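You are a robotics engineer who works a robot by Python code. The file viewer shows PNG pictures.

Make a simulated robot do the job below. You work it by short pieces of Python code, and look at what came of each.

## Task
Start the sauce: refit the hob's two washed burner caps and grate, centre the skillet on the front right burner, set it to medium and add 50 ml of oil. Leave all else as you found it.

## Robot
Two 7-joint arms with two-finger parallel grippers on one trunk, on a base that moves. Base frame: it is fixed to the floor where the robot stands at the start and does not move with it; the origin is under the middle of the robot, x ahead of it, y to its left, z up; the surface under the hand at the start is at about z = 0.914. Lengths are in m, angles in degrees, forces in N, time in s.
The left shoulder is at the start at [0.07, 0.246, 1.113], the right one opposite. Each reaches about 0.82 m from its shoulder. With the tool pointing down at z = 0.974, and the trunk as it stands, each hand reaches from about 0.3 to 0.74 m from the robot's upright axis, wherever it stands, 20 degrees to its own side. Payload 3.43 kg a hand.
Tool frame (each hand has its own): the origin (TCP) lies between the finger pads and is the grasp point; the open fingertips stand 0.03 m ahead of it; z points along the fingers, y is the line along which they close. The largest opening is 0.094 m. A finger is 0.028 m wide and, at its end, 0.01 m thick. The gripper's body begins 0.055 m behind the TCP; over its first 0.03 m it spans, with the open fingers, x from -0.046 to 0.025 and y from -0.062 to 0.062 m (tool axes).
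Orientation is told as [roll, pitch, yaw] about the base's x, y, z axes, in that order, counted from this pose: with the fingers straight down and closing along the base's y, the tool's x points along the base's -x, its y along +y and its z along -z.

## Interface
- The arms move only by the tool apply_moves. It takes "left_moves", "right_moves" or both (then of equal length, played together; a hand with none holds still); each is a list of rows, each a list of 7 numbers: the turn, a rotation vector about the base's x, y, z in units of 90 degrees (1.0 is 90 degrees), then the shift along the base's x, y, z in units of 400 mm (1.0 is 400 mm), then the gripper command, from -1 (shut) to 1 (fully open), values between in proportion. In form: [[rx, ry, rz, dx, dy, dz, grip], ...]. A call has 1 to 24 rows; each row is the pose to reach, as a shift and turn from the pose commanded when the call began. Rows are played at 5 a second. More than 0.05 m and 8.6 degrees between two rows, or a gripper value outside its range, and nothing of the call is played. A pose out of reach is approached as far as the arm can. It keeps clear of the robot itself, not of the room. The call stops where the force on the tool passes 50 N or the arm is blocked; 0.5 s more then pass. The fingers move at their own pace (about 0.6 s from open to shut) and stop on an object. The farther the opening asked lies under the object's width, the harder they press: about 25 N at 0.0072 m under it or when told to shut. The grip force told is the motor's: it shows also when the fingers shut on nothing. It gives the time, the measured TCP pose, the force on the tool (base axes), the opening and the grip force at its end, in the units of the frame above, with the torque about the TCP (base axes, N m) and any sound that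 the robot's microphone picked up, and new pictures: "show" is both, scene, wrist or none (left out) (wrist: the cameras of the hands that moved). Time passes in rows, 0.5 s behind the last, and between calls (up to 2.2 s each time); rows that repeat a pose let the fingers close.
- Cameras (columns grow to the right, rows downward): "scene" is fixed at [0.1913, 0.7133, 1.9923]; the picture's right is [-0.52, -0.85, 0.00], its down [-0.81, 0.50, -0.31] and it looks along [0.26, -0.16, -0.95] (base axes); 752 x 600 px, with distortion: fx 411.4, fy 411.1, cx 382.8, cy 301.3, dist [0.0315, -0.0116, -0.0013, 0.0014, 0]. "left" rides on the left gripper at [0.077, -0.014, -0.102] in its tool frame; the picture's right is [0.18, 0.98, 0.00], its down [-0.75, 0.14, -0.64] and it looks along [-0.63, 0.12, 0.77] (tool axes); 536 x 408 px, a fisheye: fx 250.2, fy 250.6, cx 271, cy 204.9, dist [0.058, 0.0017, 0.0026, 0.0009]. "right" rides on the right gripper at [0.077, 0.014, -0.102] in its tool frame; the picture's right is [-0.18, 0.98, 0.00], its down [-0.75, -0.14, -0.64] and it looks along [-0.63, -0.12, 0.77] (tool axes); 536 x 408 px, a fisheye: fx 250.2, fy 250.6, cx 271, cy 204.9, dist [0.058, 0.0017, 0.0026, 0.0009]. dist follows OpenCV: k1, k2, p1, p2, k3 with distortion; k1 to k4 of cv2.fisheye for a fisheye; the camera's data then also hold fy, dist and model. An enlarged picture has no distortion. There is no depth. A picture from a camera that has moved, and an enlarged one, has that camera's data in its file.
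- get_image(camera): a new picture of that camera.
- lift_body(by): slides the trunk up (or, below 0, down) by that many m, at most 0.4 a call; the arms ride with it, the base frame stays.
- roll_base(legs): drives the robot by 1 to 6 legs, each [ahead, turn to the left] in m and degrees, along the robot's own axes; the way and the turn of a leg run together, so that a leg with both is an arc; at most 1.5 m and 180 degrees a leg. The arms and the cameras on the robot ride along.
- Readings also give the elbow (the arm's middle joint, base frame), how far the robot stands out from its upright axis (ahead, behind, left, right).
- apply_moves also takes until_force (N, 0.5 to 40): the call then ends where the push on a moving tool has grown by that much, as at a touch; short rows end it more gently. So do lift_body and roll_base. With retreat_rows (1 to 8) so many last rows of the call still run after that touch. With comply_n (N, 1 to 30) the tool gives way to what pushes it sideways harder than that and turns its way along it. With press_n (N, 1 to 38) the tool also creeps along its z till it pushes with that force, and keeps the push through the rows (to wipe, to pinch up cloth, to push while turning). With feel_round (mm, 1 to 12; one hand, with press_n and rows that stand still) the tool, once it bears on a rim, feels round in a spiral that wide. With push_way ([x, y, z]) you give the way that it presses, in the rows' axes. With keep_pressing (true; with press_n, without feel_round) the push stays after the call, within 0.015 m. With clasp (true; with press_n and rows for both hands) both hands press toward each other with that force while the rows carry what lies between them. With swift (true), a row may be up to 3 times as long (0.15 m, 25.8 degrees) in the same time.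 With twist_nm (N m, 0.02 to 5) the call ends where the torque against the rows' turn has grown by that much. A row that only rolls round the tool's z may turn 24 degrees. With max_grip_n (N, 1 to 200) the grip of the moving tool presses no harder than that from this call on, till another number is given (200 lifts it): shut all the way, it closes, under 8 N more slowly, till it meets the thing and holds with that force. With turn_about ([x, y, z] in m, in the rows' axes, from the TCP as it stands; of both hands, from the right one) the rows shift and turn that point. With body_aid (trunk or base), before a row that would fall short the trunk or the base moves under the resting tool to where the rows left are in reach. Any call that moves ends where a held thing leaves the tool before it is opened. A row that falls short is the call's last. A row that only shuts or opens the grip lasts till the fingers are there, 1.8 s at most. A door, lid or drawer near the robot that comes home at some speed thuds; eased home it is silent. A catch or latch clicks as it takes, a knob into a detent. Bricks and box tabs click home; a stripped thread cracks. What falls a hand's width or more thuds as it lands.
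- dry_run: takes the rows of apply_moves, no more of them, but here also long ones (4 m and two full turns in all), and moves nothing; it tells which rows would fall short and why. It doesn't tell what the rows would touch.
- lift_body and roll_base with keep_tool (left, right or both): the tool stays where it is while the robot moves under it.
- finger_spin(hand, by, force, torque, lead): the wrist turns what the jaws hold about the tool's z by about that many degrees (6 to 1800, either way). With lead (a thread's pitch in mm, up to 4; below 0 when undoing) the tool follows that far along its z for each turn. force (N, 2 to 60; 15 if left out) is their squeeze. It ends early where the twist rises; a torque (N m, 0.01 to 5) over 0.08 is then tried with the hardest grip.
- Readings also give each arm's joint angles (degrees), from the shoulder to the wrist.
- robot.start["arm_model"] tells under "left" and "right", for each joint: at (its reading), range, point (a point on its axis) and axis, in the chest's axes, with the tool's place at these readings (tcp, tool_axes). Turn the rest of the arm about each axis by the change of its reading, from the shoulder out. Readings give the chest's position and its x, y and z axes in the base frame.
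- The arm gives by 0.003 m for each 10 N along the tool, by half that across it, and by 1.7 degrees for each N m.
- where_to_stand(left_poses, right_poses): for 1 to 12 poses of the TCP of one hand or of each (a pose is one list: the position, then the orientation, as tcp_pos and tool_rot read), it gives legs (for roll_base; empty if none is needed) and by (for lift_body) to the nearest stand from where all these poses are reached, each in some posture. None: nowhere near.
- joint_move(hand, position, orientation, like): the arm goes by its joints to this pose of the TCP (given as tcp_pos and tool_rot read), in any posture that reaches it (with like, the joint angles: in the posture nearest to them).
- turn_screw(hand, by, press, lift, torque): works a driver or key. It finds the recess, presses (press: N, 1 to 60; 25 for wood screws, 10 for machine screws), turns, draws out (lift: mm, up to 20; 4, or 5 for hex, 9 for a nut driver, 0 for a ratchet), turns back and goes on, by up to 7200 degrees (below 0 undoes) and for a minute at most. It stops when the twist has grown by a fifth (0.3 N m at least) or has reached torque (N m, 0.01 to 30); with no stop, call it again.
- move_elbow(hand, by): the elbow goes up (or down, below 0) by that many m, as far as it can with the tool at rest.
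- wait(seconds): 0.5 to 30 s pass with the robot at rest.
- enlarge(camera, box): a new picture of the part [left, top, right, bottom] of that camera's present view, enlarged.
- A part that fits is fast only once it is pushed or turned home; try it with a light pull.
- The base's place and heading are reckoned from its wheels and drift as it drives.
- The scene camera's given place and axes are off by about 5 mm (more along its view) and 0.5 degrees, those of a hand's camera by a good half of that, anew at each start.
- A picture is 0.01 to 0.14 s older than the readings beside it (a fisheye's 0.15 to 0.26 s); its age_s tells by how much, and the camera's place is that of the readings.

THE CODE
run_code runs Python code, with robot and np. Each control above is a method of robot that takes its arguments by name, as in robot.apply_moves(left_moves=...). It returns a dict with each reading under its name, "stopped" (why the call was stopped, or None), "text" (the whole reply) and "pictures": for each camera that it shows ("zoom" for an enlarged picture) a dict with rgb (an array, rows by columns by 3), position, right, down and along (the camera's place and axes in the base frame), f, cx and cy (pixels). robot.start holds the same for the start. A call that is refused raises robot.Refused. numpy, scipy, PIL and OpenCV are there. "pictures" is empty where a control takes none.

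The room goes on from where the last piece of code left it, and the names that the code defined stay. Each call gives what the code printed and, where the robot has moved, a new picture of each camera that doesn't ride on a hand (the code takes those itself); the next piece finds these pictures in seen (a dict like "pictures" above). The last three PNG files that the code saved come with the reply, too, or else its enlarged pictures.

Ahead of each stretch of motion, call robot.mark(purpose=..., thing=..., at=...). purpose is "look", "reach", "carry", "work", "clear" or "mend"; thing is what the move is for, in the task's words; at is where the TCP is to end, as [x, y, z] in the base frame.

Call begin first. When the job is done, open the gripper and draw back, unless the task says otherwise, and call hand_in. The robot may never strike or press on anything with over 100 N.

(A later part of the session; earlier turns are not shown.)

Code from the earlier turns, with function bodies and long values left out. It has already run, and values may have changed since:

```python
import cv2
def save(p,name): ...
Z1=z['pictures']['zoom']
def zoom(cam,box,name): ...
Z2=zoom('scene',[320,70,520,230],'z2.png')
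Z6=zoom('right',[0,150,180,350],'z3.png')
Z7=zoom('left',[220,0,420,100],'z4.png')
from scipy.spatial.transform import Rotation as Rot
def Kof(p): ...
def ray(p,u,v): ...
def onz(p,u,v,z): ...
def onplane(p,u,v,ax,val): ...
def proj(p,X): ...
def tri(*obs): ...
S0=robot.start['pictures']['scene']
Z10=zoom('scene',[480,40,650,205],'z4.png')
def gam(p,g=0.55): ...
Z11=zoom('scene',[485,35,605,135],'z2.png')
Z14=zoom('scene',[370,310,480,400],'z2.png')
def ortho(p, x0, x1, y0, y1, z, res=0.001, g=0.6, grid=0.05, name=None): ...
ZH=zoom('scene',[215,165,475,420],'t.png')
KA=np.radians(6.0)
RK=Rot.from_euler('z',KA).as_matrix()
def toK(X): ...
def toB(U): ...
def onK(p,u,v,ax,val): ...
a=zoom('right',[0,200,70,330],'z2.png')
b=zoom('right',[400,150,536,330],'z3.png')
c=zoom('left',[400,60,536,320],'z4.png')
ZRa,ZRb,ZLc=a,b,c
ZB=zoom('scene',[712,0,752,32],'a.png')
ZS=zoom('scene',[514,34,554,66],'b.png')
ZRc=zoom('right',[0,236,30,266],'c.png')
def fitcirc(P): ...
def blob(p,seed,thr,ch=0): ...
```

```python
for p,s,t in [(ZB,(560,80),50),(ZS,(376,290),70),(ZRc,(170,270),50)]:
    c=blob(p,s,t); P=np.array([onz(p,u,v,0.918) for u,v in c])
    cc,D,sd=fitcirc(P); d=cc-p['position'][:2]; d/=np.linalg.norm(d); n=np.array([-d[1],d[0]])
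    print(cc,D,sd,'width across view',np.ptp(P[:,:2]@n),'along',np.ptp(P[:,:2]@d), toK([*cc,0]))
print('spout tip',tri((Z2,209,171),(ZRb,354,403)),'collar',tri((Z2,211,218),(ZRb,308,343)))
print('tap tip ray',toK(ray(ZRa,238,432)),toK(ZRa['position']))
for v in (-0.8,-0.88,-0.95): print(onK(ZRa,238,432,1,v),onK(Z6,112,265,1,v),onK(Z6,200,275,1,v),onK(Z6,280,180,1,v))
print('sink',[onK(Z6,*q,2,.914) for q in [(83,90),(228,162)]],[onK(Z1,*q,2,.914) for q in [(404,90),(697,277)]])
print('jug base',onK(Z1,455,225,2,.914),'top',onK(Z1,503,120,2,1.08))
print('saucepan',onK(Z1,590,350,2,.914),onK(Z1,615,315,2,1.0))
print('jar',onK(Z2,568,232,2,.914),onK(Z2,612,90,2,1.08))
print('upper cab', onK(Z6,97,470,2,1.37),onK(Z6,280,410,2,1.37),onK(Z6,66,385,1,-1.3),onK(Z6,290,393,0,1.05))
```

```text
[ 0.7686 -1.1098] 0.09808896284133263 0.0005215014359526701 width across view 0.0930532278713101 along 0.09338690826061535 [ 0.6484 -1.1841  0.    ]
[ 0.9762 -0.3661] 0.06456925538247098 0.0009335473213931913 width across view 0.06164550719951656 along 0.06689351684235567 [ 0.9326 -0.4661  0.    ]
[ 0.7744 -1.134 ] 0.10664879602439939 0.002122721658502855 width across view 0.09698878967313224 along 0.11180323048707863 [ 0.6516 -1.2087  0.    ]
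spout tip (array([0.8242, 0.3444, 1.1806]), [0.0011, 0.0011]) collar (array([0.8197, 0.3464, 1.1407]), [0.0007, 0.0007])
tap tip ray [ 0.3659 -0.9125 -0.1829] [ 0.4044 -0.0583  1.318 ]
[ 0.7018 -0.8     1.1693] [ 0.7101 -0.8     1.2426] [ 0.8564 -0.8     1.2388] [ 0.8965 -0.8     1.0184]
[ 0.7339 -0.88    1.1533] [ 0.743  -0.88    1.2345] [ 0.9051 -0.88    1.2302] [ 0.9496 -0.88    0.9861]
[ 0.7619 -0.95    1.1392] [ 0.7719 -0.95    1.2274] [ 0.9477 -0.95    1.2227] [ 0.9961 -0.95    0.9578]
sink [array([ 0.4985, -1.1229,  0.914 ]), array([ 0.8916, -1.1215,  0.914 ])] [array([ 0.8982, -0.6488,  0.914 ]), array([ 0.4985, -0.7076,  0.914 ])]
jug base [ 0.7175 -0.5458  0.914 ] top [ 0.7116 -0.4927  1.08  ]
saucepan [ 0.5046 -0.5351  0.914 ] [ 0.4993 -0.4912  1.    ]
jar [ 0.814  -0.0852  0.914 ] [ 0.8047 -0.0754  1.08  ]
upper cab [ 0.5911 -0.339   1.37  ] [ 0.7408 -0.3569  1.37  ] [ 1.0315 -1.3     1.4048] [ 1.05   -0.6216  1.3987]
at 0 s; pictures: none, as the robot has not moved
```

```python
AM=robot.start['arm_model']
R_DOWN=np.array([[-1,0,0],[0,1,0],[0,0,-1.]])
def rpy2R(r): return Rot.from_euler('xyz',r,degrees=True).as_matrix()@R_DOWN
def R2rpy(R): return Rot.from_matrix(R@R_DOWN.T).as_euler('xyz',degrees=True)
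def Rz(a): return Rot.from_euler('z',a,degrees=True).as_matrix()
def Ry(a): return Rot.from_euler('y',a,degrees=True).as_matrix()
def Rx(a): return Rot.from_euler('x',a,degrees=True).as_matrix()
def rv(ax,a):
    ax=np.array(ax,float); ax/=np.linalg.norm(ax); a=np.radians(a)
    Kx=np.array([[0,-ax[2],ax[1]],[ax[2],0,-ax[0]],[-ax[1],ax[0],0]]); return np.eye(3)+np.sin(a)*Kx+(1-np.cos(a))*Kx@Kx
def fk(h,q):
    m=AM[h]; R=np.eye(3); t=np.zeros(3); pts=[]; axs=[]
    for i in range(7):
        p=np.array(m['point'][i]); a=np.array(m['axis'][i])
        pts.append(R@p+t); axs.append(R@a)
        Ri=rv(a,q[i]-m['at'][i]); t=t+R@(p-Ri@p); R=R@Ri
    return R@np.array(m['tcp'])+t, R@np.array(m['tool_axes']).T, np.array(pts), np.array(axs)
def ik(h,q,p,R,it=60):
    q=np.array(q,float); rg=np.array(AM[h]['range'])
    for _ in range(it):
        P,Rr,pts,axs=fk(h,q)
        e=np.r_[p-P,0.2*Rot.from_matrix(R@Rr.T).as_rotvec()]
        if np.linalg.norm(e)<1e-4: break
        J=np.r_[np.cross(axs,P-pts).T,0.2*axs.T]
        free=np.ones(7)
        for _ in range(3):
            Jf=J*free; dq=np.degrees(Jf.T@np.linalg.solve(Jf@Jf.T+1e-4*np.eye(6),e))
            bad=((q<=rg[:,0]+.01)&(dq<0))|((q>=rg[:,1]-.01)&(dq>0))
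            if not bad.any(): break
            free[bad]=0
        dq*=min(1,10/max(abs(dq).max(),1e-9)); q=np.clip(q+dq,rg[:,0],rg[:,1])
    return q,np.linalg.norm(e)
for h in ('left','right'):
    P,R,pts,axs=fk(h,AM[h]['at']); print(h,np.linalg.norm(pts[3]-pts[1]),np.linalg.norm(pts[5]-pts[3]),np.linalg.norm(P-pts[5]))
    for e in (2,20,40,60): 
        q=list(AM[h]['at']); q[3]=e; pts=fk(h,q)[2]; print(e,np.linalg.norm(pts[5]-pts[1]))
d=robot.dry_run(right_moves=[[0,0,-0.5,0,-0.5,0,1],[0,0,-1.3,0,-1.3,-0.6,1]]); print(d)
d=robot.dry_run(right_moves=[[0,0,0.5,0,-0.5,0,1]]); print(d)
print(robot.where_to_stand(left_poses=[[0.976,-0.366,0.945,0,0,0]]))
```

```text
left 0.29107718907533786 0.33580991647061287 0.19000002631578766
2 0.6250085597687108
20 0.6249198735406892
40 0.6068808691381894
60 0.5705100384935817
right 0.2909828517284137 0.3358039457778899 0.19000065789359782
2 0.6248936688438245
20 0.6248351449305936
40 0.6068324452541852
60 0.5704998080481418
{'stopped': None, 'text': 'every row is in reach', 'every row is in reach': '', 'pictures': {}}
{'stopped': None, 'text': 'right hand would fall short: row 1 (row 1: joint 7 at its end (1 is at the shoulder); short by 0.199 m and 45.0 degrees; another posture of the arm reaches the last pose; with body_aid the robot looks for a place from which the rows are in reach)', 'right hand would fall short': 'row 1 (row 1: joint 7 at its end (1 is at the shoulder); short by 0.199 m and 45.0 degrees; another posture of the arm reaches the last pose; with body_aid the robot looks for a place from which the rows are in reach)', 'pictures': {}}
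{'stopped': None, 'text': 'legs: [[0.0, -68.2], [0.4039, 0.0], [0.0, 8.2]]\nby: 0.0', 'legs': [[0.0, -68.2], [0.4039, 0.0], [0.0, 8.2]], 'by': 0.0, 'pictures': {}}
at 0 s; pictures: scene
```

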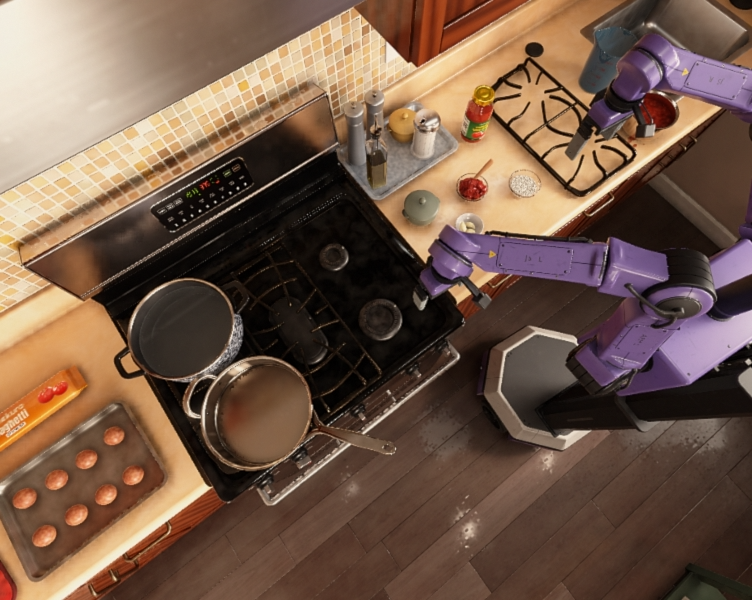

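```python
from scipy.spatial.transform import Slerp
from scipy.ndimage import gaussian_filter1d
ST=dict(robot.start); GRIP={'left':1.0,'right':1.0}
def upd(r,show=True):
    for k,v in r.items():
        if k not in('pictures',): ST[k]=v
    if show: brief(r)
    return r
def brief(r):
    print('t',r.get('time_s'),'stopped',r['stopped'],[l for l in r['text'].split('\n') if not any(l.startswith(s) for s in ('time_s','left_','right_','trunk','robot x','stands','chest'))])
    for h in('left','right'):
        if h+'_tcp_pos' in r: print(' ',h,'K',toK(r[h+'_tcp_pos']),'rot',r[h+'_tool_rot'],'F',r[h+'_ft_force'],'M',r[h+'_moment'],'gap',r[h+'_finger_gap'],r[h+'_grasp_force'],'q',r[h+'_joint angles'],'elbK',toK(r[h+'_elbow']))
    b=r.get('robot x, y, heading')
    if b is not None: print('  base K',toK([b[0],b[1],0])[:2],b[2]-6,'chest z',r['chest position'][2],'out',r['stands out'])
def pose(h): return toK(ST[h+'_tcp_pos']), RK.T@rpy2R(ST[h+'_tool_rot'])   # kitchen axes
def gap2g(w): return float(np.clip(2*w/0.094-1,-1,1))
def down(yaw,tilt=0,taz=None):
    # tool down with yaw; leaning so the fingers point toward azimuth taz
    taz=yaw if taz is None else taz
    return Rz(taz)@Ry(-tilt)@Rz(-taz)@Rz(yaw)@R_DOWN
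def dense(h,wps,start=None,N=400,smooth=0.05,times=None):
    p0,R0=start or pose(h)
    P=[p0];Rs=[R0];G=[GRIP[h]]
    for w in wps:
        P.append(np.array(w[0],float)); Rs.append(w[1] if len(w)>1 and w[1] is not None else Rs[-1]); G.append(w[2] if len(w)>2 else G[-1])
    P=np.array(P); rot=Rot.from_matrix(np.array(Rs))
    seg=[max(np.linalg.norm(P[i+1]-P[i])/0.05,np.degrees((rot[i+1]*rot[i].inv()).magnitude())/8.6,1e-3) for i in range(len(P)-1)]
    s=np.r_[0,np.cumsum(seg if times is None else times)]; s/=s[-1]; t=np.linspace(0,1,N)
    PP=np.stack([np.interp(t,s,P[:,k]) for k in range(3)],1); Q=Slerp(s,rot)(t).as_quat()
    for i in range(1,N):
        if Q[i]@Q[i-1]<0: Q[i]*=-1
    if smooth and len(wps)>1:
        def sm(A):
            E=np.r_[2*A[0]-A[:0:-1],A,2*A[-1]-A[-2::-1]]; return gaussian_filter1d(E,smooth*N,axis=0)[N-1:2*N-1]
        PP=sm(PP);Q=sm(Q)
    return PP,Rot.from_quat(Q),np.interp(t,s,G)
def plan(speed=1.0,smooth=0.05,minrows=2,starts={},times=None,**hw):
    D={h:dense(h,w,start=starts.get(h),smooth=smooth,times=times) for h,w in hw.items()}
    c=np.max([np.maximum(np.linalg.norm(np.diff(P,axis=0),axis=1)/0.048,np.degrees((R[1:]*R[:-1].inv()).magnitude())/8.2) for P,R,G in D.values()],axis=0)+1e-9
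    S=np.r_[0,np.cumsum(c)]/speed
    n=minrows
    while True:
        w=np.minimum(1,np.minimum(np.arange(n)+1,n-np.arange(n))/2.4)
        if w.sum()>=S[-1]: break
        n+=1
    idx=np.interp(np.cumsum(w)/w.sum()*S[-1],S,np.arange(len(S))); out={}
    for h,(P,R,G) in D.items():
        ar=np.arange(len(P)); Rr=Slerp(ar,R)(np.clip(idx,0,len(P)-1)).as_matrix()
        out[h]=[(np.array([np.interp(i,ar,P[:,k]) for k in range(3)]),Rr[j],float(np.interp(i,ar,G))) for j,i in enumerate(idx)]
    return out
def mkrows(seq,p0,R0):
    return [[*(RK@Rot.from_matrix(R@R0.T).as_rotvec(degrees=True)/90),*(RK@(p-p0)/0.4),g] for p,R,g in seq]
def play(pl,show=None,quiet=False,**kw):
    n=len(next(iter(pl.values()))); nc=-(-n//24); per=-(-n//nc); ref={h:pose(h) for h in pl}
    for a in range(0,n,per):
        args={h+'_moves':[[float(x) for x in r] for r in mkrows(s[a:a+per],*ref[h])] for h,s in pl.items()}
        if show and a+per>=n: args['show']=show
        r=upd(robot.apply_moves(**args,**kw),False)
        for h,s in pl.items(): ref[h]=s[a:a+per][-1][:2]; GRIP[h]=s[a:a+per][-1][2]
        if r['stopped']: break
    if not quiet: brief(r)
    return r
def chestK():
    return toK(ST['chest position']),ST['robot x, y, heading'][2]-6
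def sim(h,seq,chest=None,q=None,every=3):
    c,hd=chest or chestK(); q=np.array(ST[h+'_joint angles'] if q is None else q,float); Rc=Rz(hd)
    for i,(p,R,g) in enumerate(seq):
        q,e=ik(h,q,Rc.T@(p-c),Rc.T@R)
        if every and(i%every==0 or i==len(seq)-1 or e>2e-3): print(i,p,np.round(q),'err %.4f'%e,'elb',Rc@fk(h,q)[2][3]+c)
    return q
def dry(pl):
    n=len(next(iter(pl.values()))); ii=np.unique(np.round(np.linspace(0,n-1,min(n,24))).astype(int))
    print(n,'rows:',robot.dry_run(**{h+'_moves':[[float(x) for x in r] for r in mkrows([s[i] for i in ii],*pose(h))] for h,s in pl.items()})['text'])
def mark(purpose,thing,atK): robot.mark(purpose=purpose,thing=thing,at=[round(float(x),3) for x in toB(atK)])
def img(cam,name=None,g=None):
    p=robot.get_image(camera=cam)['pictures'][cam]
    if name: save(cv2.resize(gam(p,g) if g else p['rgb'],None,fx=1.6,fy=1.6,interpolation=cv2.INTER_CUBIC) if cam!='scene' else p,name)
    return p
SC=np.array([0.9326,-0.4661,0.945])
mark('reach','small burner cap',SC)
upd(robot.lift_body(by=0.07))
r=upd(robot.roll_base(legs=[[0,-64],[0.32,0]]))
L1=img('left','l.png'); R1=img('right','r.png')
```

```text
t 1.5 stopped None []
  left K [0.4248 0.404  1.2295] rot [0.0, 0.0, 0.0] F [0.3, 0.0, 0.1] M [-0.04, 0.02, -0.02] gap 0.0943 0.1 q [169.5, -10.7, -43.8, 102.5, 43.0, -92.7, -18.5] elbK [0.1649 0.1958 1.4612]
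  right K [ 0.4828 -0.0837  1.2874] rot [0.1, 0.0, -0.2] F [0.0, 0.1, -0.1] M [0.01, -0.01, 0.01] gap 0.0941 0.2 q [137.2, 11.3, 70.9, 67.0, 90.3, 126.9, -172.4] elbK [ 0.2418 -0.3016  1.3887]
  base K [0.0006 0.0026] -6.0 chest z 1.1836 out [0.543, 0.272, 0.509, 0.352]
t 6.9 stopped None []
  left K [ 0.6523 -0.5168  1.2295] rot [0.0, 0.1, -64.6] F [-0.7, -0.9, 0.0] M [-0.01, 0.05, 0.01] gap 0.0943 0.2 q [169.6, -10.7, -43.7, 102.5, 42.9, -92.8, -18.4] elbK [ 0.3535 -0.3729  1.4611]
  right K [ 0.2384 -0.7784  1.2868] rot [0.1, 0.1, -64.9] F [0.0, 0.4, 0.3] M [0.06, 0.02, 0.0] gap 0.0941 0.0 q [137.2, 11.2, 70.9, 66.8, 90.3, 126.9, -172.5] elbK [-0.0647 -0.6544  1.3886]
  base K [ 0.1062 -0.3038] -70.7 chest z 1.1832 out [0.545, 0.272, 0.509, 0.352]
at 7 s; pictures: scene, l.png, r.png
```

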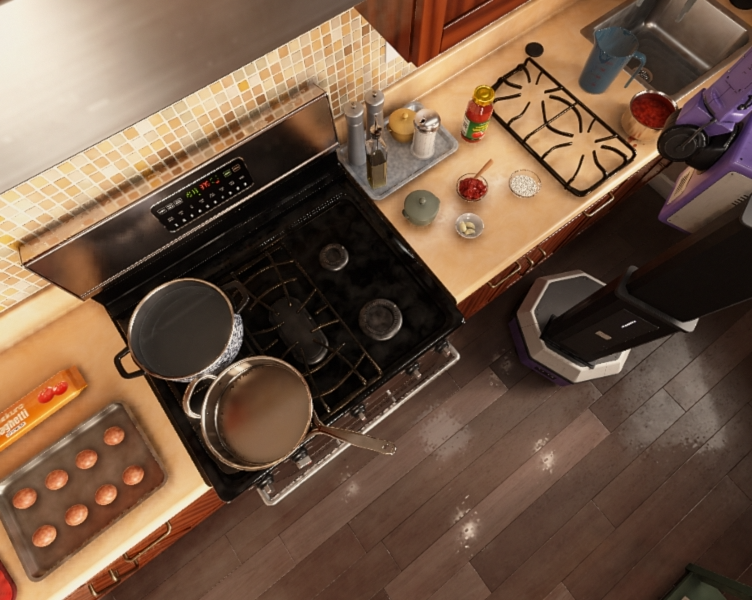

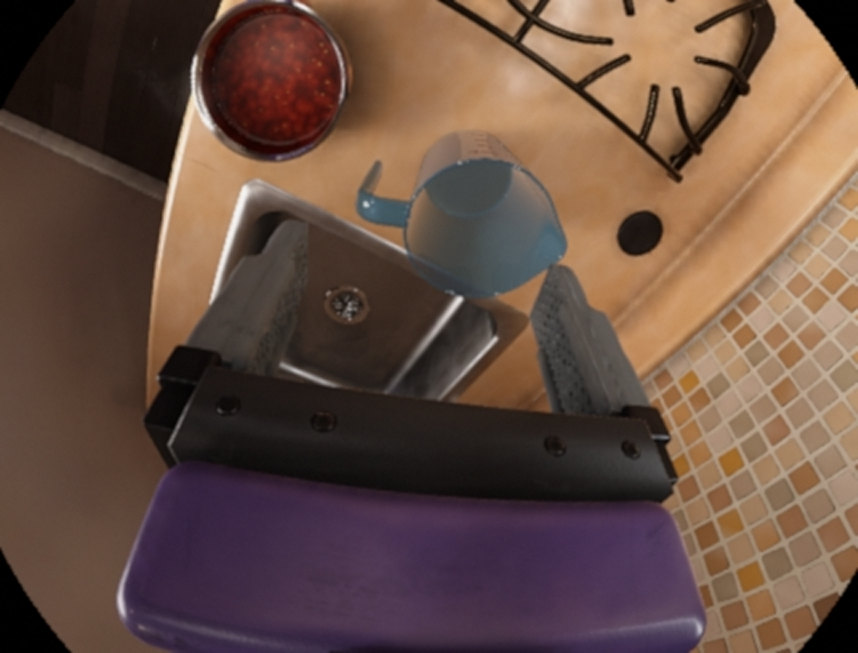

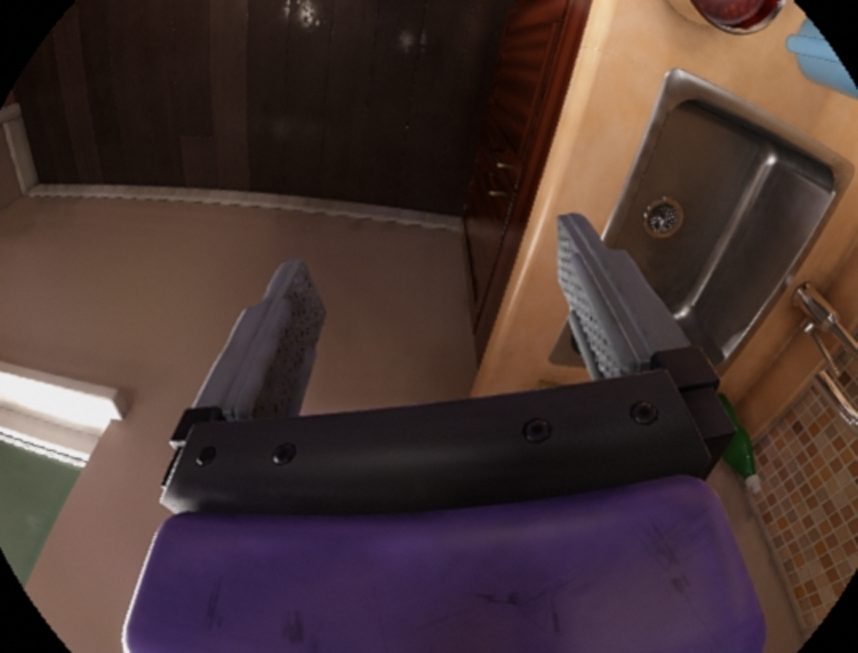

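```python
ZG=zoom('scene',[480,50,650,205],'t.png'); ZH2=zoom('scene',[265,160,475,390],'t.png'); ZP=zoom('scene',[170,320,410,490],'t.png')
ortho(ZG,0.40,1.05,-0.5,0.0,0.955,res=0.0007,name='a.png')
ZL1=zoom('left',[330,0,490,170],'b.png')
c=blob(L1,(400,145),70); P=np.array([onK(L1,u,v,2,0.918) for u,v in c]); print(fitcirc(P), toK(tri((L1,*c.mean(0)),(ZS,381,292))[0]))
print('jug spout',toK(tri((L1,566/1.6,250/1.6),(Z1,444,95))[0]))
print('grate corner',toK(tri((L1,679/1.6,178/1.6),(Z11,281,135))[0]))
print('wall',[onK(R1,u/1.6,v/1.6,2,0) for u,v in [(40,184),(250,192),(460,218)]],onK(R1,473/1.6,390/1.6,2,.914))
print('counter edge',[onK(R1,u/1.6,v/1.6,2,.905) for u,v in [(590,2),(545,170),(490,340)]],[onK(L1,u/1.6,v/1.6,2,.905) for u,v in [(180,130),(150,300)]])
print('tap base',onK(R1,808/1.6,297/1.6,2,.914))
```

```text
(array([ 0.9273, -0.4952]), np.float64(0.05624713045935088), np.float64(0.0006779152977061143)) [ 0.9504 -0.4985  0.8879]
jug spout [ 0.7978 -0.5347  1.0282]
grate corner [ 0.9091 -0.4154  0.9312]
wall [array([-1.494, -1.269,  0.   ]), array([-0.3863, -1.2875,  0.    ]), array([ 0.4185, -1.3031,  0.    ])] [ 0.3763 -1.2252  0.914 ]
counter edge [array([ 0.3856, -0.6203,  0.905 ]), array([ 0.3853, -0.8267,  0.905 ]), array([ 0.3805, -1.1116,  0.905 ])] [array([ 0.3988, -0.6505,  0.905 ]), array([ 0.3915, -0.9263,  0.905 ])]
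tap base [ 0.9749 -0.913   0.914 ]
at 7 s; pictures: t.png, a.png, b.png
```

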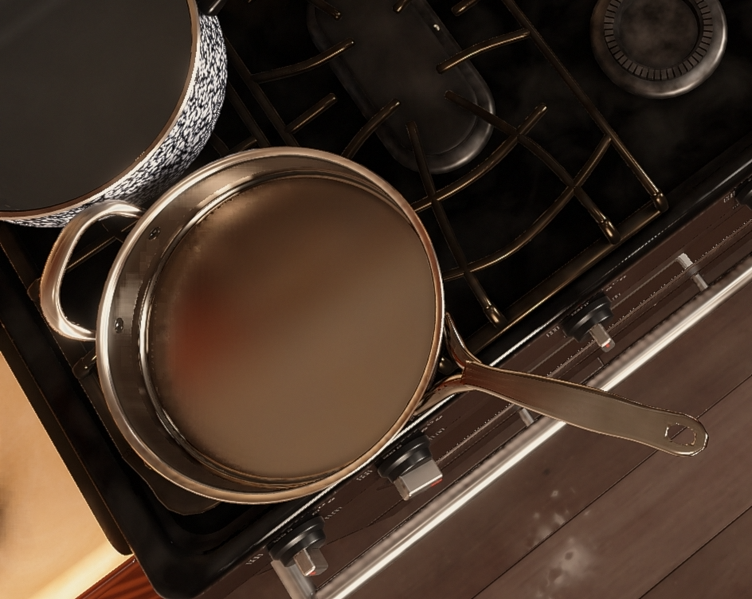

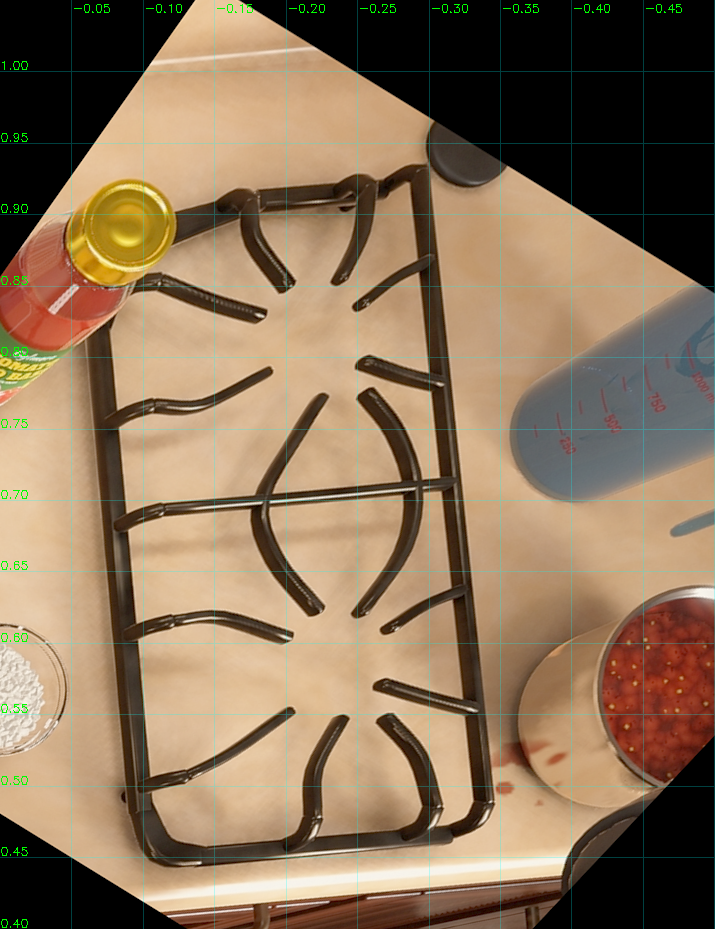

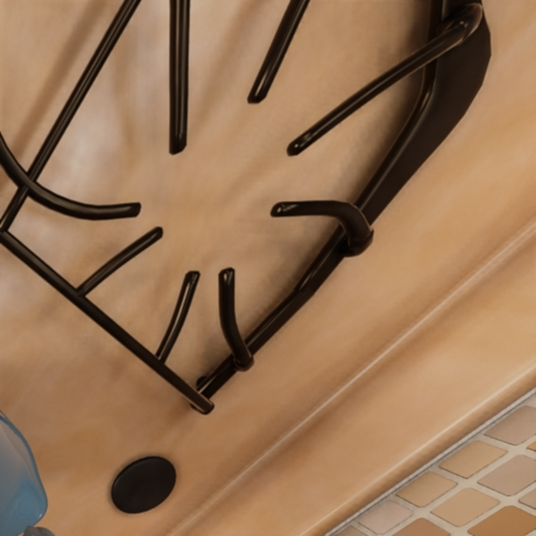

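```python
Rsc=down(-20,10)
SC=np.array([0.948,-0.498,0.912])
pre=SC-Rsc[:,2]*0.075
pl=plan(left=[([0.85,-0.475,1.15],down(-28,8),gap2g(0.085)),(pre,Rsc,gap2g(0.085))],smooth=0.1)
sim('left',pl['left']); dry(pl)
mark('reach','small burner cap',SC)
r=play(pl)
L2=img('left','l.png')
```

```text
0 [ 0.6668 -0.5137  1.2237] [168.  -9. -45. 102.  43. -91. -17.] err 0.0000 elb [ 0.3628 -0.3754  1.4619]
3 [ 0.7656 -0.4929  1.1839] [157.   2. -54.  92.  43. -82. -10.] err 0.0000 elb [ 0.4357 -0.3998  1.443 ]
6 [ 0.8666 -0.4801  1.1129] [144.  17. -57.  77.  46. -73.  -1.] err 0.0000 elb [ 0.522  -0.4185  1.3902]
9 [ 0.9272 -0.4917  1.0023] [125.  30. -49.  61.  49. -65.   2.] err 0.0000 elb [ 0.5858 -0.4305  1.3059]
10 [ 0.9358 -0.4935  0.9859] [122.  32. -48.  58.  49. -65.   3.] err 0.0000 elb [ 0.5942 -0.4303  1.2896]
11 rows: every row is in reach
t 7.8 stopped stopped in row 3 (left hand): the arm was blocked (hand on something outside); the commanded pose is now the measured one ["left joints allow a turn about the tool's z of: [150.0, -80.0]", 'the left wrist leant on something, up to 18 N', 'stops so far: 1', 'stopped in row 3 (left hand): the arm was blocked (hand on something outside); the commanded pose is now the measured one']
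  left K [ 0.6622 -0.5129  1.2265] rot [0.3, -0.3, -62.4] F [0.6, 0.2, -0.4] M [-0.02, -0.02, -0.02] gap 0.09 0.1 q [168.1, -10.0, -45.2, 101.8, 43.1, -91.8, -18.0] elbK [ 0.3599 -0.3732  1.4647]
  right K [ 0.2348 -0.7761  1.287 ] rot [0.2, 0.0, -64.9] F [0.3, 0.0, -0.4] M [0.02, 0.0, 0.03] gap 0.0941 0.0 q [137.2, 11.2, 70.9, 66.7, 90.3, 127.0, -172.5] elbK [-0.0647 -0.6544  1.3886]
  base K [ 0.1061 -0.3037] -70.7 chest z 1.1834 out [0.542, 0.272, 0.517, 0.353]
at 8 s; pictures: scene, l.png
```

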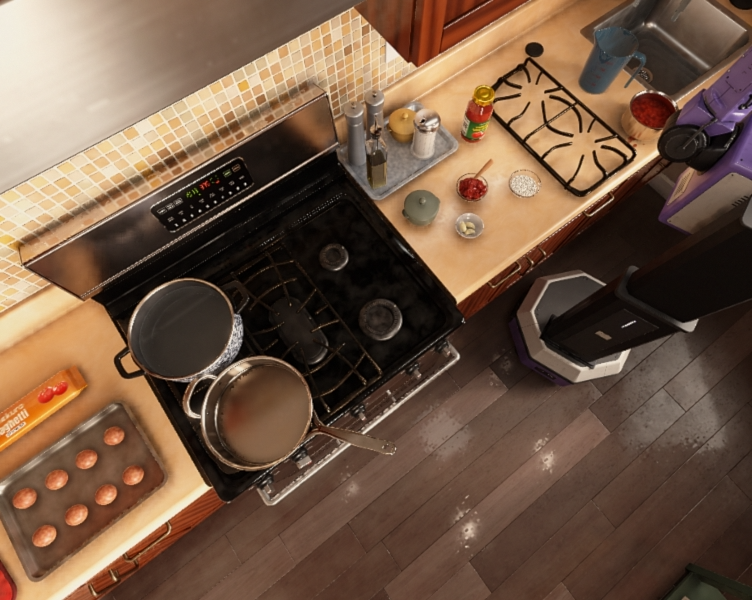

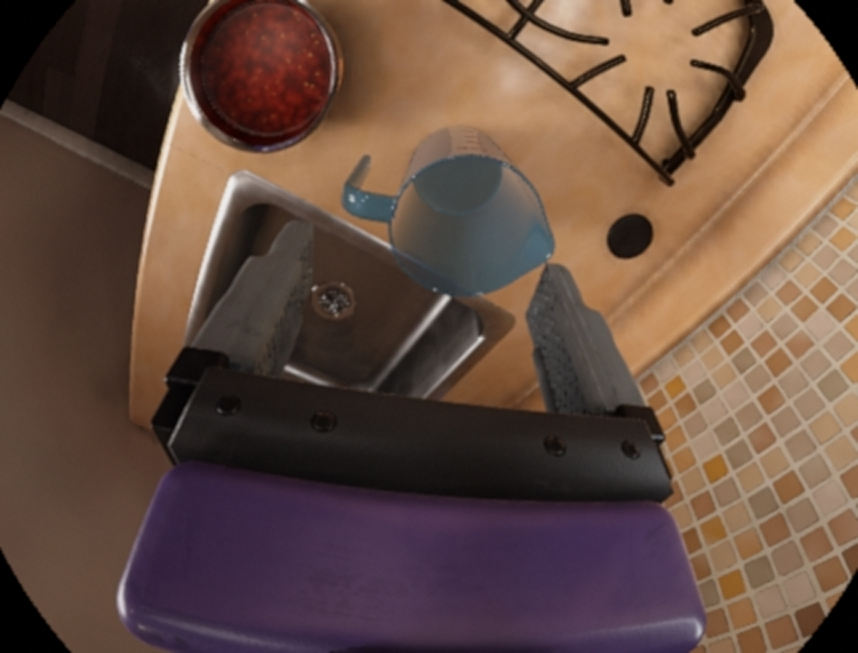

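```python
OBS={'upcab':[(0.70,1.1),(-1.35,0.33),(1.385,2.2)],'hood':[(0.52,1.1),(0.30,1.10),(1.50,2.2)],'wallR':[(-2,1.1),(-1.5,-1.29),(0,2.5)],'wallB':[(1.02,1.2),(-2,2),(0,2.5)],
'tap':[(0.71,1.0),(-0.94,-0.86),(1.12,1.26)],'jug':[(0.61,0.81),(-0.64,-0.49),(0.88,1.05)],'saucepan':[(0.43,0.61),(-0.66,-0.47),(0.88,1.0)],'jar':[(0.79,0.88),(-0.16,-0.06),(0.88,1.07)],
'soap':[(0.9,1.0),(-1.3,-1.2),(0.88,1.12)],'mills':[(0.92,1.0),(0.14,0.31),(0.88,1.17)],'sugar':[(0.80,0.9),(0.03,0.13),(0.88,1.06)],'oil':[(0.825,0.885),(0.225,0.29),(0.88,1.19)],
'backguard':[(0.93,1.05),(0.31,1.08),(0.88,1.2)],'pot':[(0.62,0.88),(0.73,1.08),(0.9,1.12)],'counter':[(0.39,1.05),(-1.3,2),(0,0.88)],'stove':[(0.35,1.05),(0.31,1.08),(0,0.885)]}
def armpts(h,q,c,hd):
    P,R,pts,axs=fk(h,q); Rc=Rz(hd); out=[]
    for a,b,r,nm in[(pts[1],pts[3],0.068,'upper'),(pts[3],pts[4],0.06,'elbow'),(pts[4],pts[5],0.055,'fore'),(pts[5],P-0.09*R[:,2],0.055,'hand')]:
        for t in np.linspace(0,1,7): out.append((Rc@(a+t*(b-a))+c,r,nm))
    out.append((Rc@(P+R@[0.085,0,-0.11])+c,0.03,'cam'))
    for s in(-1,1): out.append((Rc@(P+R@[0,s*0.05,0])+c,0.015,'finger'))
    return out
def clear(h,q,c,hd,res):
    for p,r,nm in armpts(h,q,c,hd):
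        for k,b in OBS.items():
            b=np.array(b); d=np.linalg.norm(np.maximum(0,np.maximum(b[:,0]-p,p-b[:,1])))-r
            if d<res.get(k,(0.08,))[0]: res[k]=(round(float(d),3),nm)
    return res
def sim(h,seq,chest=None,q=None,every=4):
    c,hd=chest or chestK(); q=np.array(ST[h+'_joint angles'] if q is None else q,float); Rc=Rz(hd)
    for i,(p,R,g) in enumerate(seq):
        q,e=ik(h,q,Rc.T@(p-c),Rc.T@R); res=clear(h,q,c,hd,{}); res={k:v for k,v in res.items() if v[0]<0.05}
        if every and(i%every==0 or i==len(seq)-1 or e>2e-3 or any(v[0]<0.025 for v in res.values())): print(i,np.round(p,3),np.round(q),'err %.3f'%e,'elb',np.round(Rc@fk(h,q)[2][3]+c,2),res)
    return q
pl=plan(left=[([0.635,-0.43,1.11],down(-52,3),gap2g(0.085)),([0.74,-0.41,1.06],down(-38,8)),([0.88,-0.45,1.03],down(-24,10)),(pre,Rsc)],smooth=0.06)
sim('left',pl['left'],every=1); dry(pl)
```

```text
0 [ 0.659 -0.502  1.211] [169. -11. -46. 106.  42. -88. -19.] err 0.000 elb [ 0.35 -0.37  1.46] {'upcab': (-0.012, 'hand')}
1 [ 0.652 -0.48   1.181] [170. -13. -48. 114.  41. -81. -22.] err 0.000 elb [ 0.34 -0.37  1.46] {'upcab': (-0.002, 'fore')}
2 [ 0.644 -0.455  1.144] [170. -14. -50. 122.  40. -72. -25.] err 0.000 elb [ 0.34 -0.37  1.46] {'upcab': (0.024, 'fore')}
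3 [ 0.653 -0.431  1.108] [168. -11. -53. 127.  40. -62. -28.] err 0.000 elb [ 0.36 -0.37  1.46] {'upcab': (0.049, 'hand'), 'jug': (0.049, 'finger')}
4 [ 0.69  -0.42   1.084] [164.  -4. -56. 124.  40. -56. -30.] err 0.000 elb [ 0.4  -0.38  1.46] {'upcab': (0.048, 'fore'), 'jug': (0.034, 'finger')}
5 [ 0.731 -0.415  1.066] [159.   3. -58. 118.  41. -52. -29.] err 0.000 elb [ 0.44 -0.39  1.45] {'upcab': (0.039, 'fore'), 'jug': (0.025, 'finger')}
6 [ 0.774 -0.42   1.053] [154.  10. -58. 109.  42. -52. -26.] err 0.000 elb [ 0.47 -0.4   1.43] {'upcab': (0.027, 'fore'), 'jug': (0.014, 'finger')}
7 [ 0.817 -0.432  1.043] [148.  15. -57.  99.  44. -54. -20.] err 0.000 elb [ 0.51 -0.41  1.41] {'upcab': (0.016, 'fore'), 'jug': (-0.0, 'finger')}
8 [ 0.859 -0.446  1.033] [142.  21. -56.  87.  46. -57. -13.] err 0.000 elb [ 0.54 -0.41  1.38] {'upcab': (0.013, 'elbow'), 'jug': (0.012, 'finger')}
9 [ 0.897 -0.464  1.015] [134.  26. -53.  75.  47. -60.  -6.] err 0.000 elb [ 0.56 -0.42  1.34] {'upcab': (0.017, 'elbow'), 'jug': (0.04, 'hand')}
10 [ 0.923 -0.484  0.996] [126.  31. -49.  63.  48. -63.   0.] err 0.000 elb [ 0.58 -0.43  1.31] {'upcab': (0.041, 'elbow'), 'jug': (0.031, 'cam')}
11 [ 0.936 -0.494  0.986] [122.  33. -47.  56.  48. -65.   4.] err 0.000 elb [ 0.59 -0.43  1.29] {'wallB': (0.044, 'hand'), 'jug': (0.022, 'cam')}
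12 rows: every row is in reach
at 8 s; pictures: scene
```

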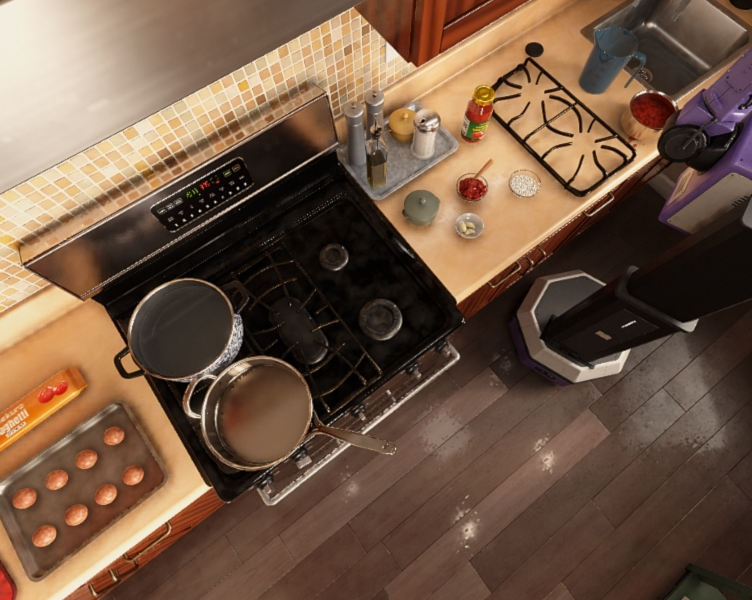

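```python
mark('mend','small burner cap',[0.625,-0.41,1.07])
pl=plan(left=[([0.625,-0.41,1.14],down(-52,4),gap2g(0.085))])
r=play(pl)
if not r['stopped']:
    upd(robot.lift_body(by=-0.07))
    pl=plan(left=[([0.76,-0.385,1.025],down(-34,10)),([0.885,-0.43,1.01],down(-24,10)),(pre,Rsc)],smooth=0.08)
    sim('left',pl['left'],every=1); dry(pl)
    L2=img('left','l.png')
```

```text
t 9.3 stopped None ["left hand out of reach, approached as far as the arm can: row 5 (row 5: the arm would meet the robot's body; short by 0.019 m and 2.0 degrees)", "left joints allow a turn about the tool's z of: [140.0, 0.0]", 'the left wrist leant on something, up to 6 N', 'stops so far: 1']
  left K [ 0.6317 -0.4232  1.1512] rot [-0.1, -3.6, -48.5] F [0.1, -0.7, -0.9] M [0.0, 0.01, 0.01] gap 0.0849 0.0 q [169.9, -19.9, -56.5, 127.6, 45.3, -74.2, -30.5] elbK [ 0.3115 -0.3756  1.4584]
  right K [ 0.2367 -0.7769  1.2865] rot [0.1, 0.0, -64.9] F [-0.5, 0.2, 0.5] M [-0.03, -0.01, 0.01] gap 0.0941 0.1 q [137.2, 11.1, 70.9, 66.7, 90.3, 127.0, -172.6] elbK [-0.0647 -0.6544  1.3886]
  base K [ 0.1061 -0.3038] -70.7 chest z 1.1837 out [0.544, 0.272, 0.517, 0.352]
t 10.8 stopped None ['stops so far: 1']
  left K [ 0.6326 -0.4252  1.0825] rot [-0.1, -3.6, -48.4] F [0.7, 0.7, 0.7] M [0.01, 0.0, 0.02] gap 0.0849 0.0 q [169.5, -19.9, -56.6, 127.4, 45.6, -74.3, -30.7] elbK [ 0.314  -0.379   1.3858]
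  right K [ 0.238  -0.7761  1.2186] rot [0.1, 0.0, -64.9] F [1.1, -0.2, -0.9] M [-0.01, 0.03, -0.02] gap 0.0941 0.1 q [137.1, 11.2, 71.0, 66.7, 90.1, 127.1, -172.5] elbK [-0.0645 -0.655   1.3186]
  base K [ 0.1061 -0.3038] -70.7 chest z 1.1141 out [0.543, 0.272, 0.517, 0.352]
0 [ 0.65  -0.42   1.075] [167. -17. -58. 126.  45. -71. -31.] err 0.000 elb [ 0.33 -0.38  1.39] {'jug': (0.031, 'finger')}
1 [ 0.685 -0.409  1.059] [164. -11. -61. 123.  45. -66. -32.] err 0.000 elb [ 0.37 -0.39  1.39] {'jug': (0.032, 'finger')}
2 [ 0.727 -0.396  1.04 ] [160.  -3. -64. 118.  46. -61. -32.] err 0.000 elb [ 0.41 -0.39  1.38] {'jug': (0.04, 'finger')}
3 [ 0.772 -0.393  1.026] [156.   4. -65. 111.  48. -59. -29.] err 0.000 elb [ 0.45 -0.4   1.37] {'jug': (0.04, 'finger')}
4 [ 0.817 -0.406  1.018] [150.  11. -64. 100.  49. -61. -23.] err 0.000 elb [ 0.49 -0.4   1.35] {'jug': (0.026, 'finger')}
5 [ 0.861 -0.423  1.012] [144.  17. -62.  88.  50. -64. -15.] err 0.000 elb [ 0.52 -0.41  1.33] {'jug': (0.021, 'finger')}
6 [ 0.899 -0.45   1.002] [137.  23. -60.  74.  52. -68.  -6.] err 0.000 elb [ 0.55 -0.42  1.29] {'jug': (0.042, 'hand')}
7 [ 0.924 -0.479  0.991] [131.  27. -56.  63.  53. -72.   2.] err 0.000 elb [ 0.57 -0.43  1.26] {'jug': (0.032, 'cam')}
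8 [ 0.936 -0.494  0.986] [127.  29. -54.  56.  53. -75.   7.] err 0.000 elb [ 0.58 -0.43  1.25] {'wallB': (0.044, 'hand'), 'jug': (0.022, 'cam')}
9 rows: every row is in reach
at 11 s; pictures: scene, l.png
```

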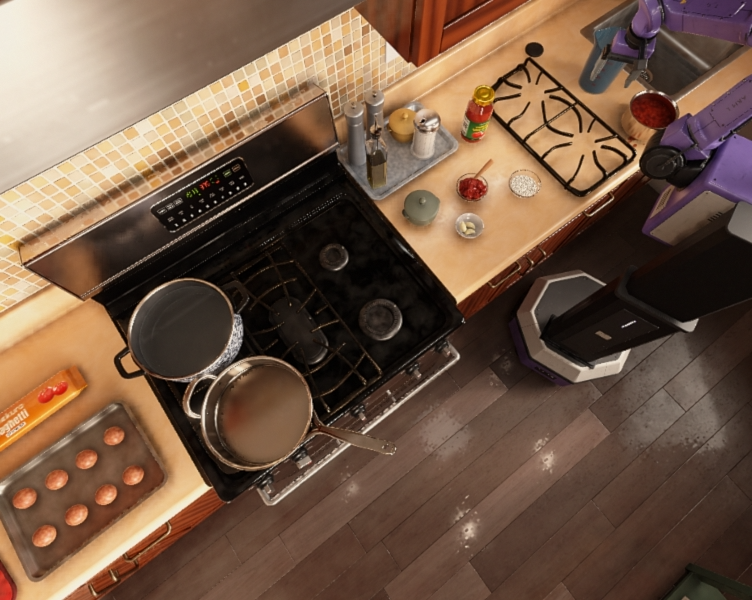

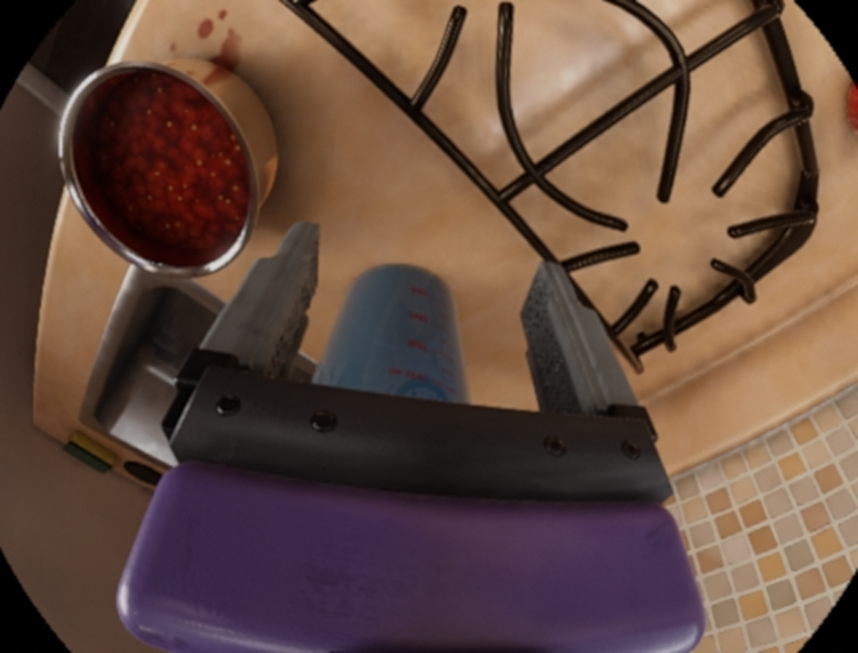

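```python
mark('reach','small burner cap',SC)
r=play(pl)
L3=img('left','l.png')
```

```text
t 13.3 stopped None ["left joints allow a turn about the tool's z of: [220.0, -170.0]", 'stops so far: 1']
  left K [ 0.9348 -0.488   0.9861] rot [0.1, -10.1, -14.2] F [-0.1, -0.4, -0.3] M [-0.01, 0.0, 0.02] gap 0.0849 0.0 q [126.0, 28.1, -56.3, 56.7, 56.7, -75.4, 5.3] elbK [ 0.5767 -0.4337  1.2435]
  right K [ 0.2386 -0.7768  1.2175] rot [0.1, 0.0, -64.9] F [0.0, 1.2, 0.1] M [0.02, 0.02, -0.01] gap 0.0941 0.1 q [137.0, 11.2, 71.0, 66.8, 90.1, 127.0, -172.4] elbK [-0.0645 -0.655   1.3186]
  base K [ 0.1061 -0.3038] -70.7 chest z 1.1138 out [0.543, 0.272, 0.769, 0.352]
at 13 s; pictures: scene, l.png
```

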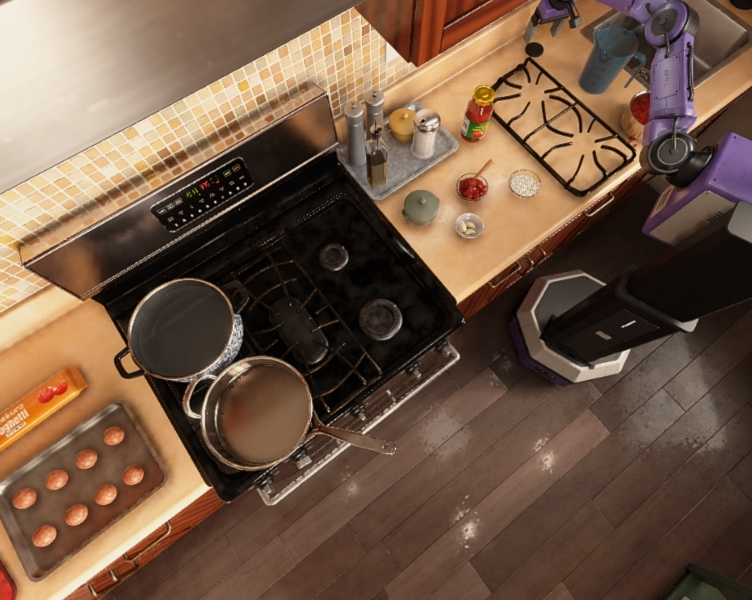

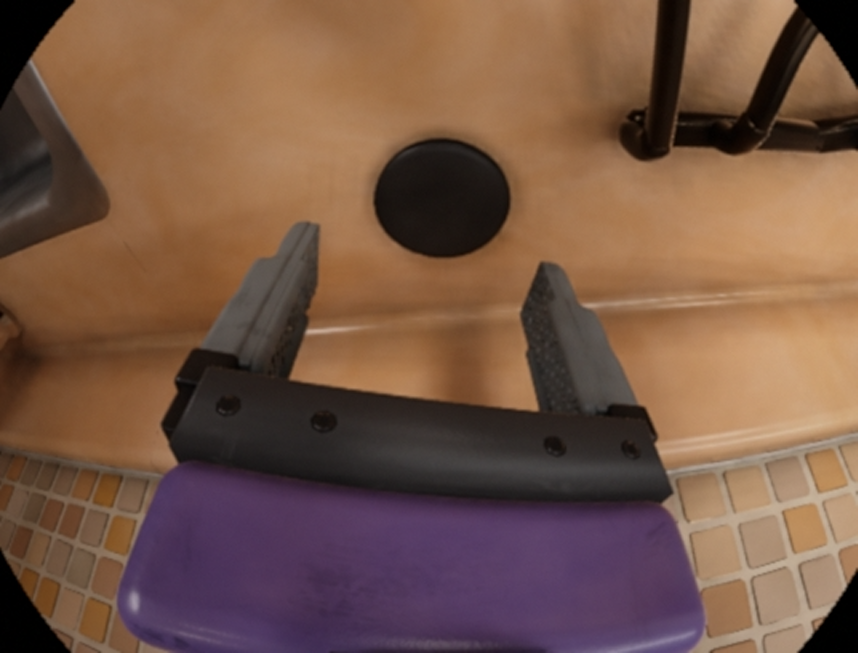

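```python
from scipy.optimize import least_squares
from scipy.spatial import ConvexHull
ZL3=zoom('left',[220,70,335,180],'a.png'); save(gam(ZL3,0.5),'a.png')
def cylres(p,c,cx,cy,z,D,hh):
    # distance of each outline ray from a short upright cylinder's outline
    o=toK(p['position']); d=c
    P0=o[:2]+d[:,:2]*((z-o[2])/d[:,2])[:,None]; P1=o[:2]+d[:,:2]*((z+hh-o[2])/d[:,2])[:,None]
    e=P1-P0; t=np.clip((([cx,cy]-P0)*e).sum(1)/(e*e).sum(1),0,1)
    return np.linalg.norm(P0+e*t[:,None]-[cx,cy],axis=1)-D/2
def rays(p,c): return np.array([toK(ray(p,u,v)) for u,v in c[::max(1,len(c)//80)]])
V=[(ZL1,rays(ZL1,blob(ZL1,(143,485),75))),(ZL3,rays(ZL3,blob(ZL3,(268,268),65)))]
f=least_squares(lambda x:np.concatenate([cylres(p,c,*x) for p,c in V]),[0.95,-0.5,0.88,0.06,0.006]); print(f.x,np.std(f.fun))
for z in (0.87,0.88,0.89,0.9):
    print(z,[least_squares(lambda x:cylres(p,c,x[0],x[1],z,x[2],0.006),[0.95,-0.5,0.06]).x for p,c in V+[(ZS,rays(ZS,blob(ZS,(376,290),80)))]])
# finger tips as the camera should see them
def tooluv(h,p,pts):
    P,R=np.array(ST[h+'_tcp_pos']),rpy2R(ST[h+'_tool_rot']); return proj(p,np.array(pts)@R.T+P)
def drawfing(h,p,name,g=0.6,extra=[]):
    im=gam(p,g).copy(); w=ST[h+'_finger_gap']/2
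    for s in(-1,1):
        uv=tooluv(h,p,[[0.014,s*w,0],[0.014,s*w,0.03],[-0.014,s*w,0.03],[-0.014,s*w,0]]); cv2.polylines(im,[np.round(uv).astype(np.int32)],True,(0,255,0),1)
    for E in extra: cv2.polylines(im,[np.round(proj(p,np.array(E)@RK.T)).astype(np.int32)],False,(255,0,0),1)
    save(im,name)
ZF=zoom('left',[150,80,400,270],'b.png'); drawfing('left',ZF,'b.png')
ZSf=zoom('scene',[505,0,595,70],'c.png'); drawfing('left',ZSf,'c.png')
```

```text
[ 0.9439 -0.4934  0.8999  0.0659  0.0015] 0.0032634274338298654
0.87 [array([ 0.9625, -0.5004,  0.0651]), array([ 0.9626, -0.4928,  0.0775]), array([ 0.9537, -0.4937,  0.085 ])]
0.88 [array([ 0.9549, -0.4993,  0.0636]), array([ 0.9564, -0.4917,  0.0735]), array([ 0.9475, -0.4831,  0.0842])]
0.89 [array([ 0.9472, -0.4982,  0.0621]), array([ 0.9503, -0.4906,  0.0695]), array([ 0.9414, -0.4725,  0.0833])]
0.9 [array([ 0.9396, -0.4971,  0.0606]), array([ 0.9441, -0.4895,  0.0654]), array([ 0.9352, -0.462 ,  0.0825])]
at 13 s; pictures: a.png, b.png, c.png
```

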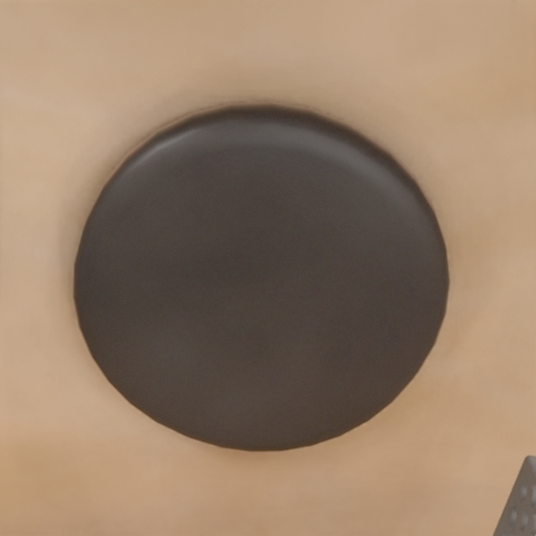

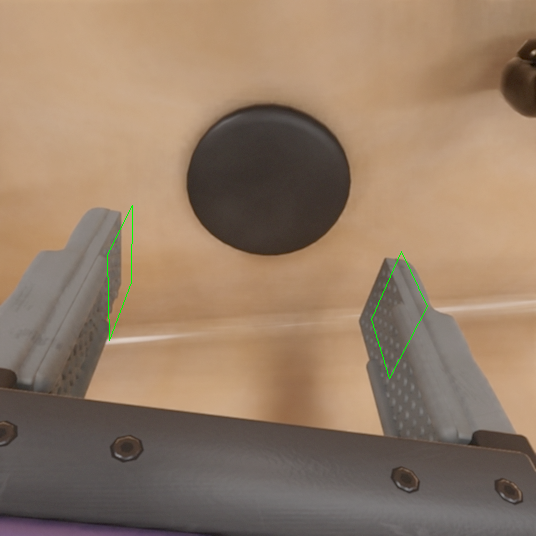

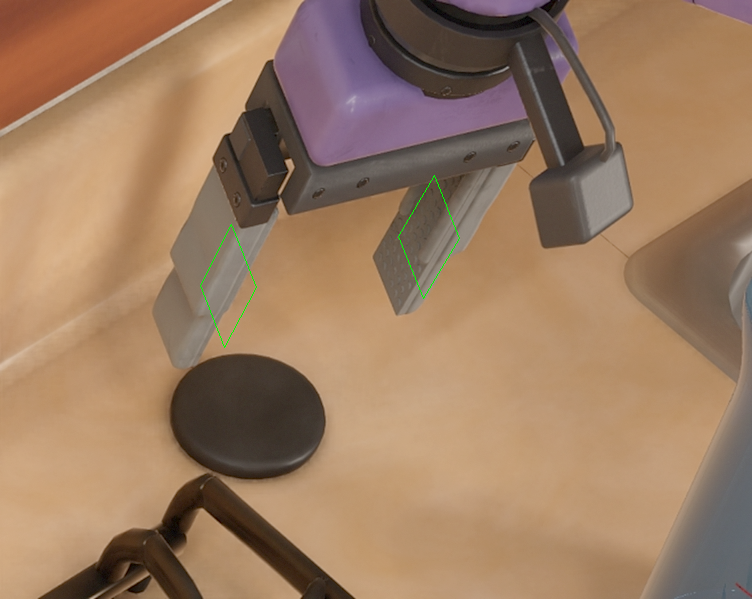

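```python
Rsc=down(-20,4)
capK=np.array([0.9369,-0.4842,0.914])
SC=capK-Rsc@np.array([0.003,0,0.03])+[0,0,0.0008]
print(SC)
mark('reach','small burner cap',SC)
pl=plan(left=[(SC+[0,0,0.02],Rsc),(SC-[0,0,0.003],Rsc)],speed=0.3,smooth=0.05)
r=play(pl,until_force=4)
L4=img('left','l.png')
```

```text
[ 0.9377 -0.4845  0.9449]
t 15.9 stopped stopped in row 6 (left hand): the force on the tool changed by as much as was asked; the commanded pose now lies on the row's line, as far along as the tool got ["left joints allow a turn about the tool's z of: [210.0, -160.0]", 'stops so far: 1', "stopped in row 6 (left hand): the force on the tool changed by as much as was asked; the commanded pose now lies on the row's line, as far along as the tool got"]
  left K [ 0.9376 -0.4881  0.9455] rot [-0.1, -4.0, -13.5] F [0.1, 1.0, 1.5] M [0.04, -0.04, -0.04] gap 0.0849 0.1 q [118.6, 34.7, -50.8, 46.2, 56.7, -82.8, 11.7] elbK [ 0.6014 -0.4227  1.2058]
  right K [ 0.2388 -0.7768  1.2173] rot [0.1, 0.0, -64.9] F [0.1, -0.5, -0.5] M [0.03, 0.01, 0.01] gap 0.0941 0.1 q [137.0, 11.2, 71.0, 66.8, 90.1, 127.0, -172.4] elbK [-0.0645 -0.655   1.3186]
  base K [ 0.1061 -0.3038] -70.7 chest z 1.1137 out [0.543, 0.272, 0.774, 0.352]
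at 16 s; pictures: scene, l.png
```

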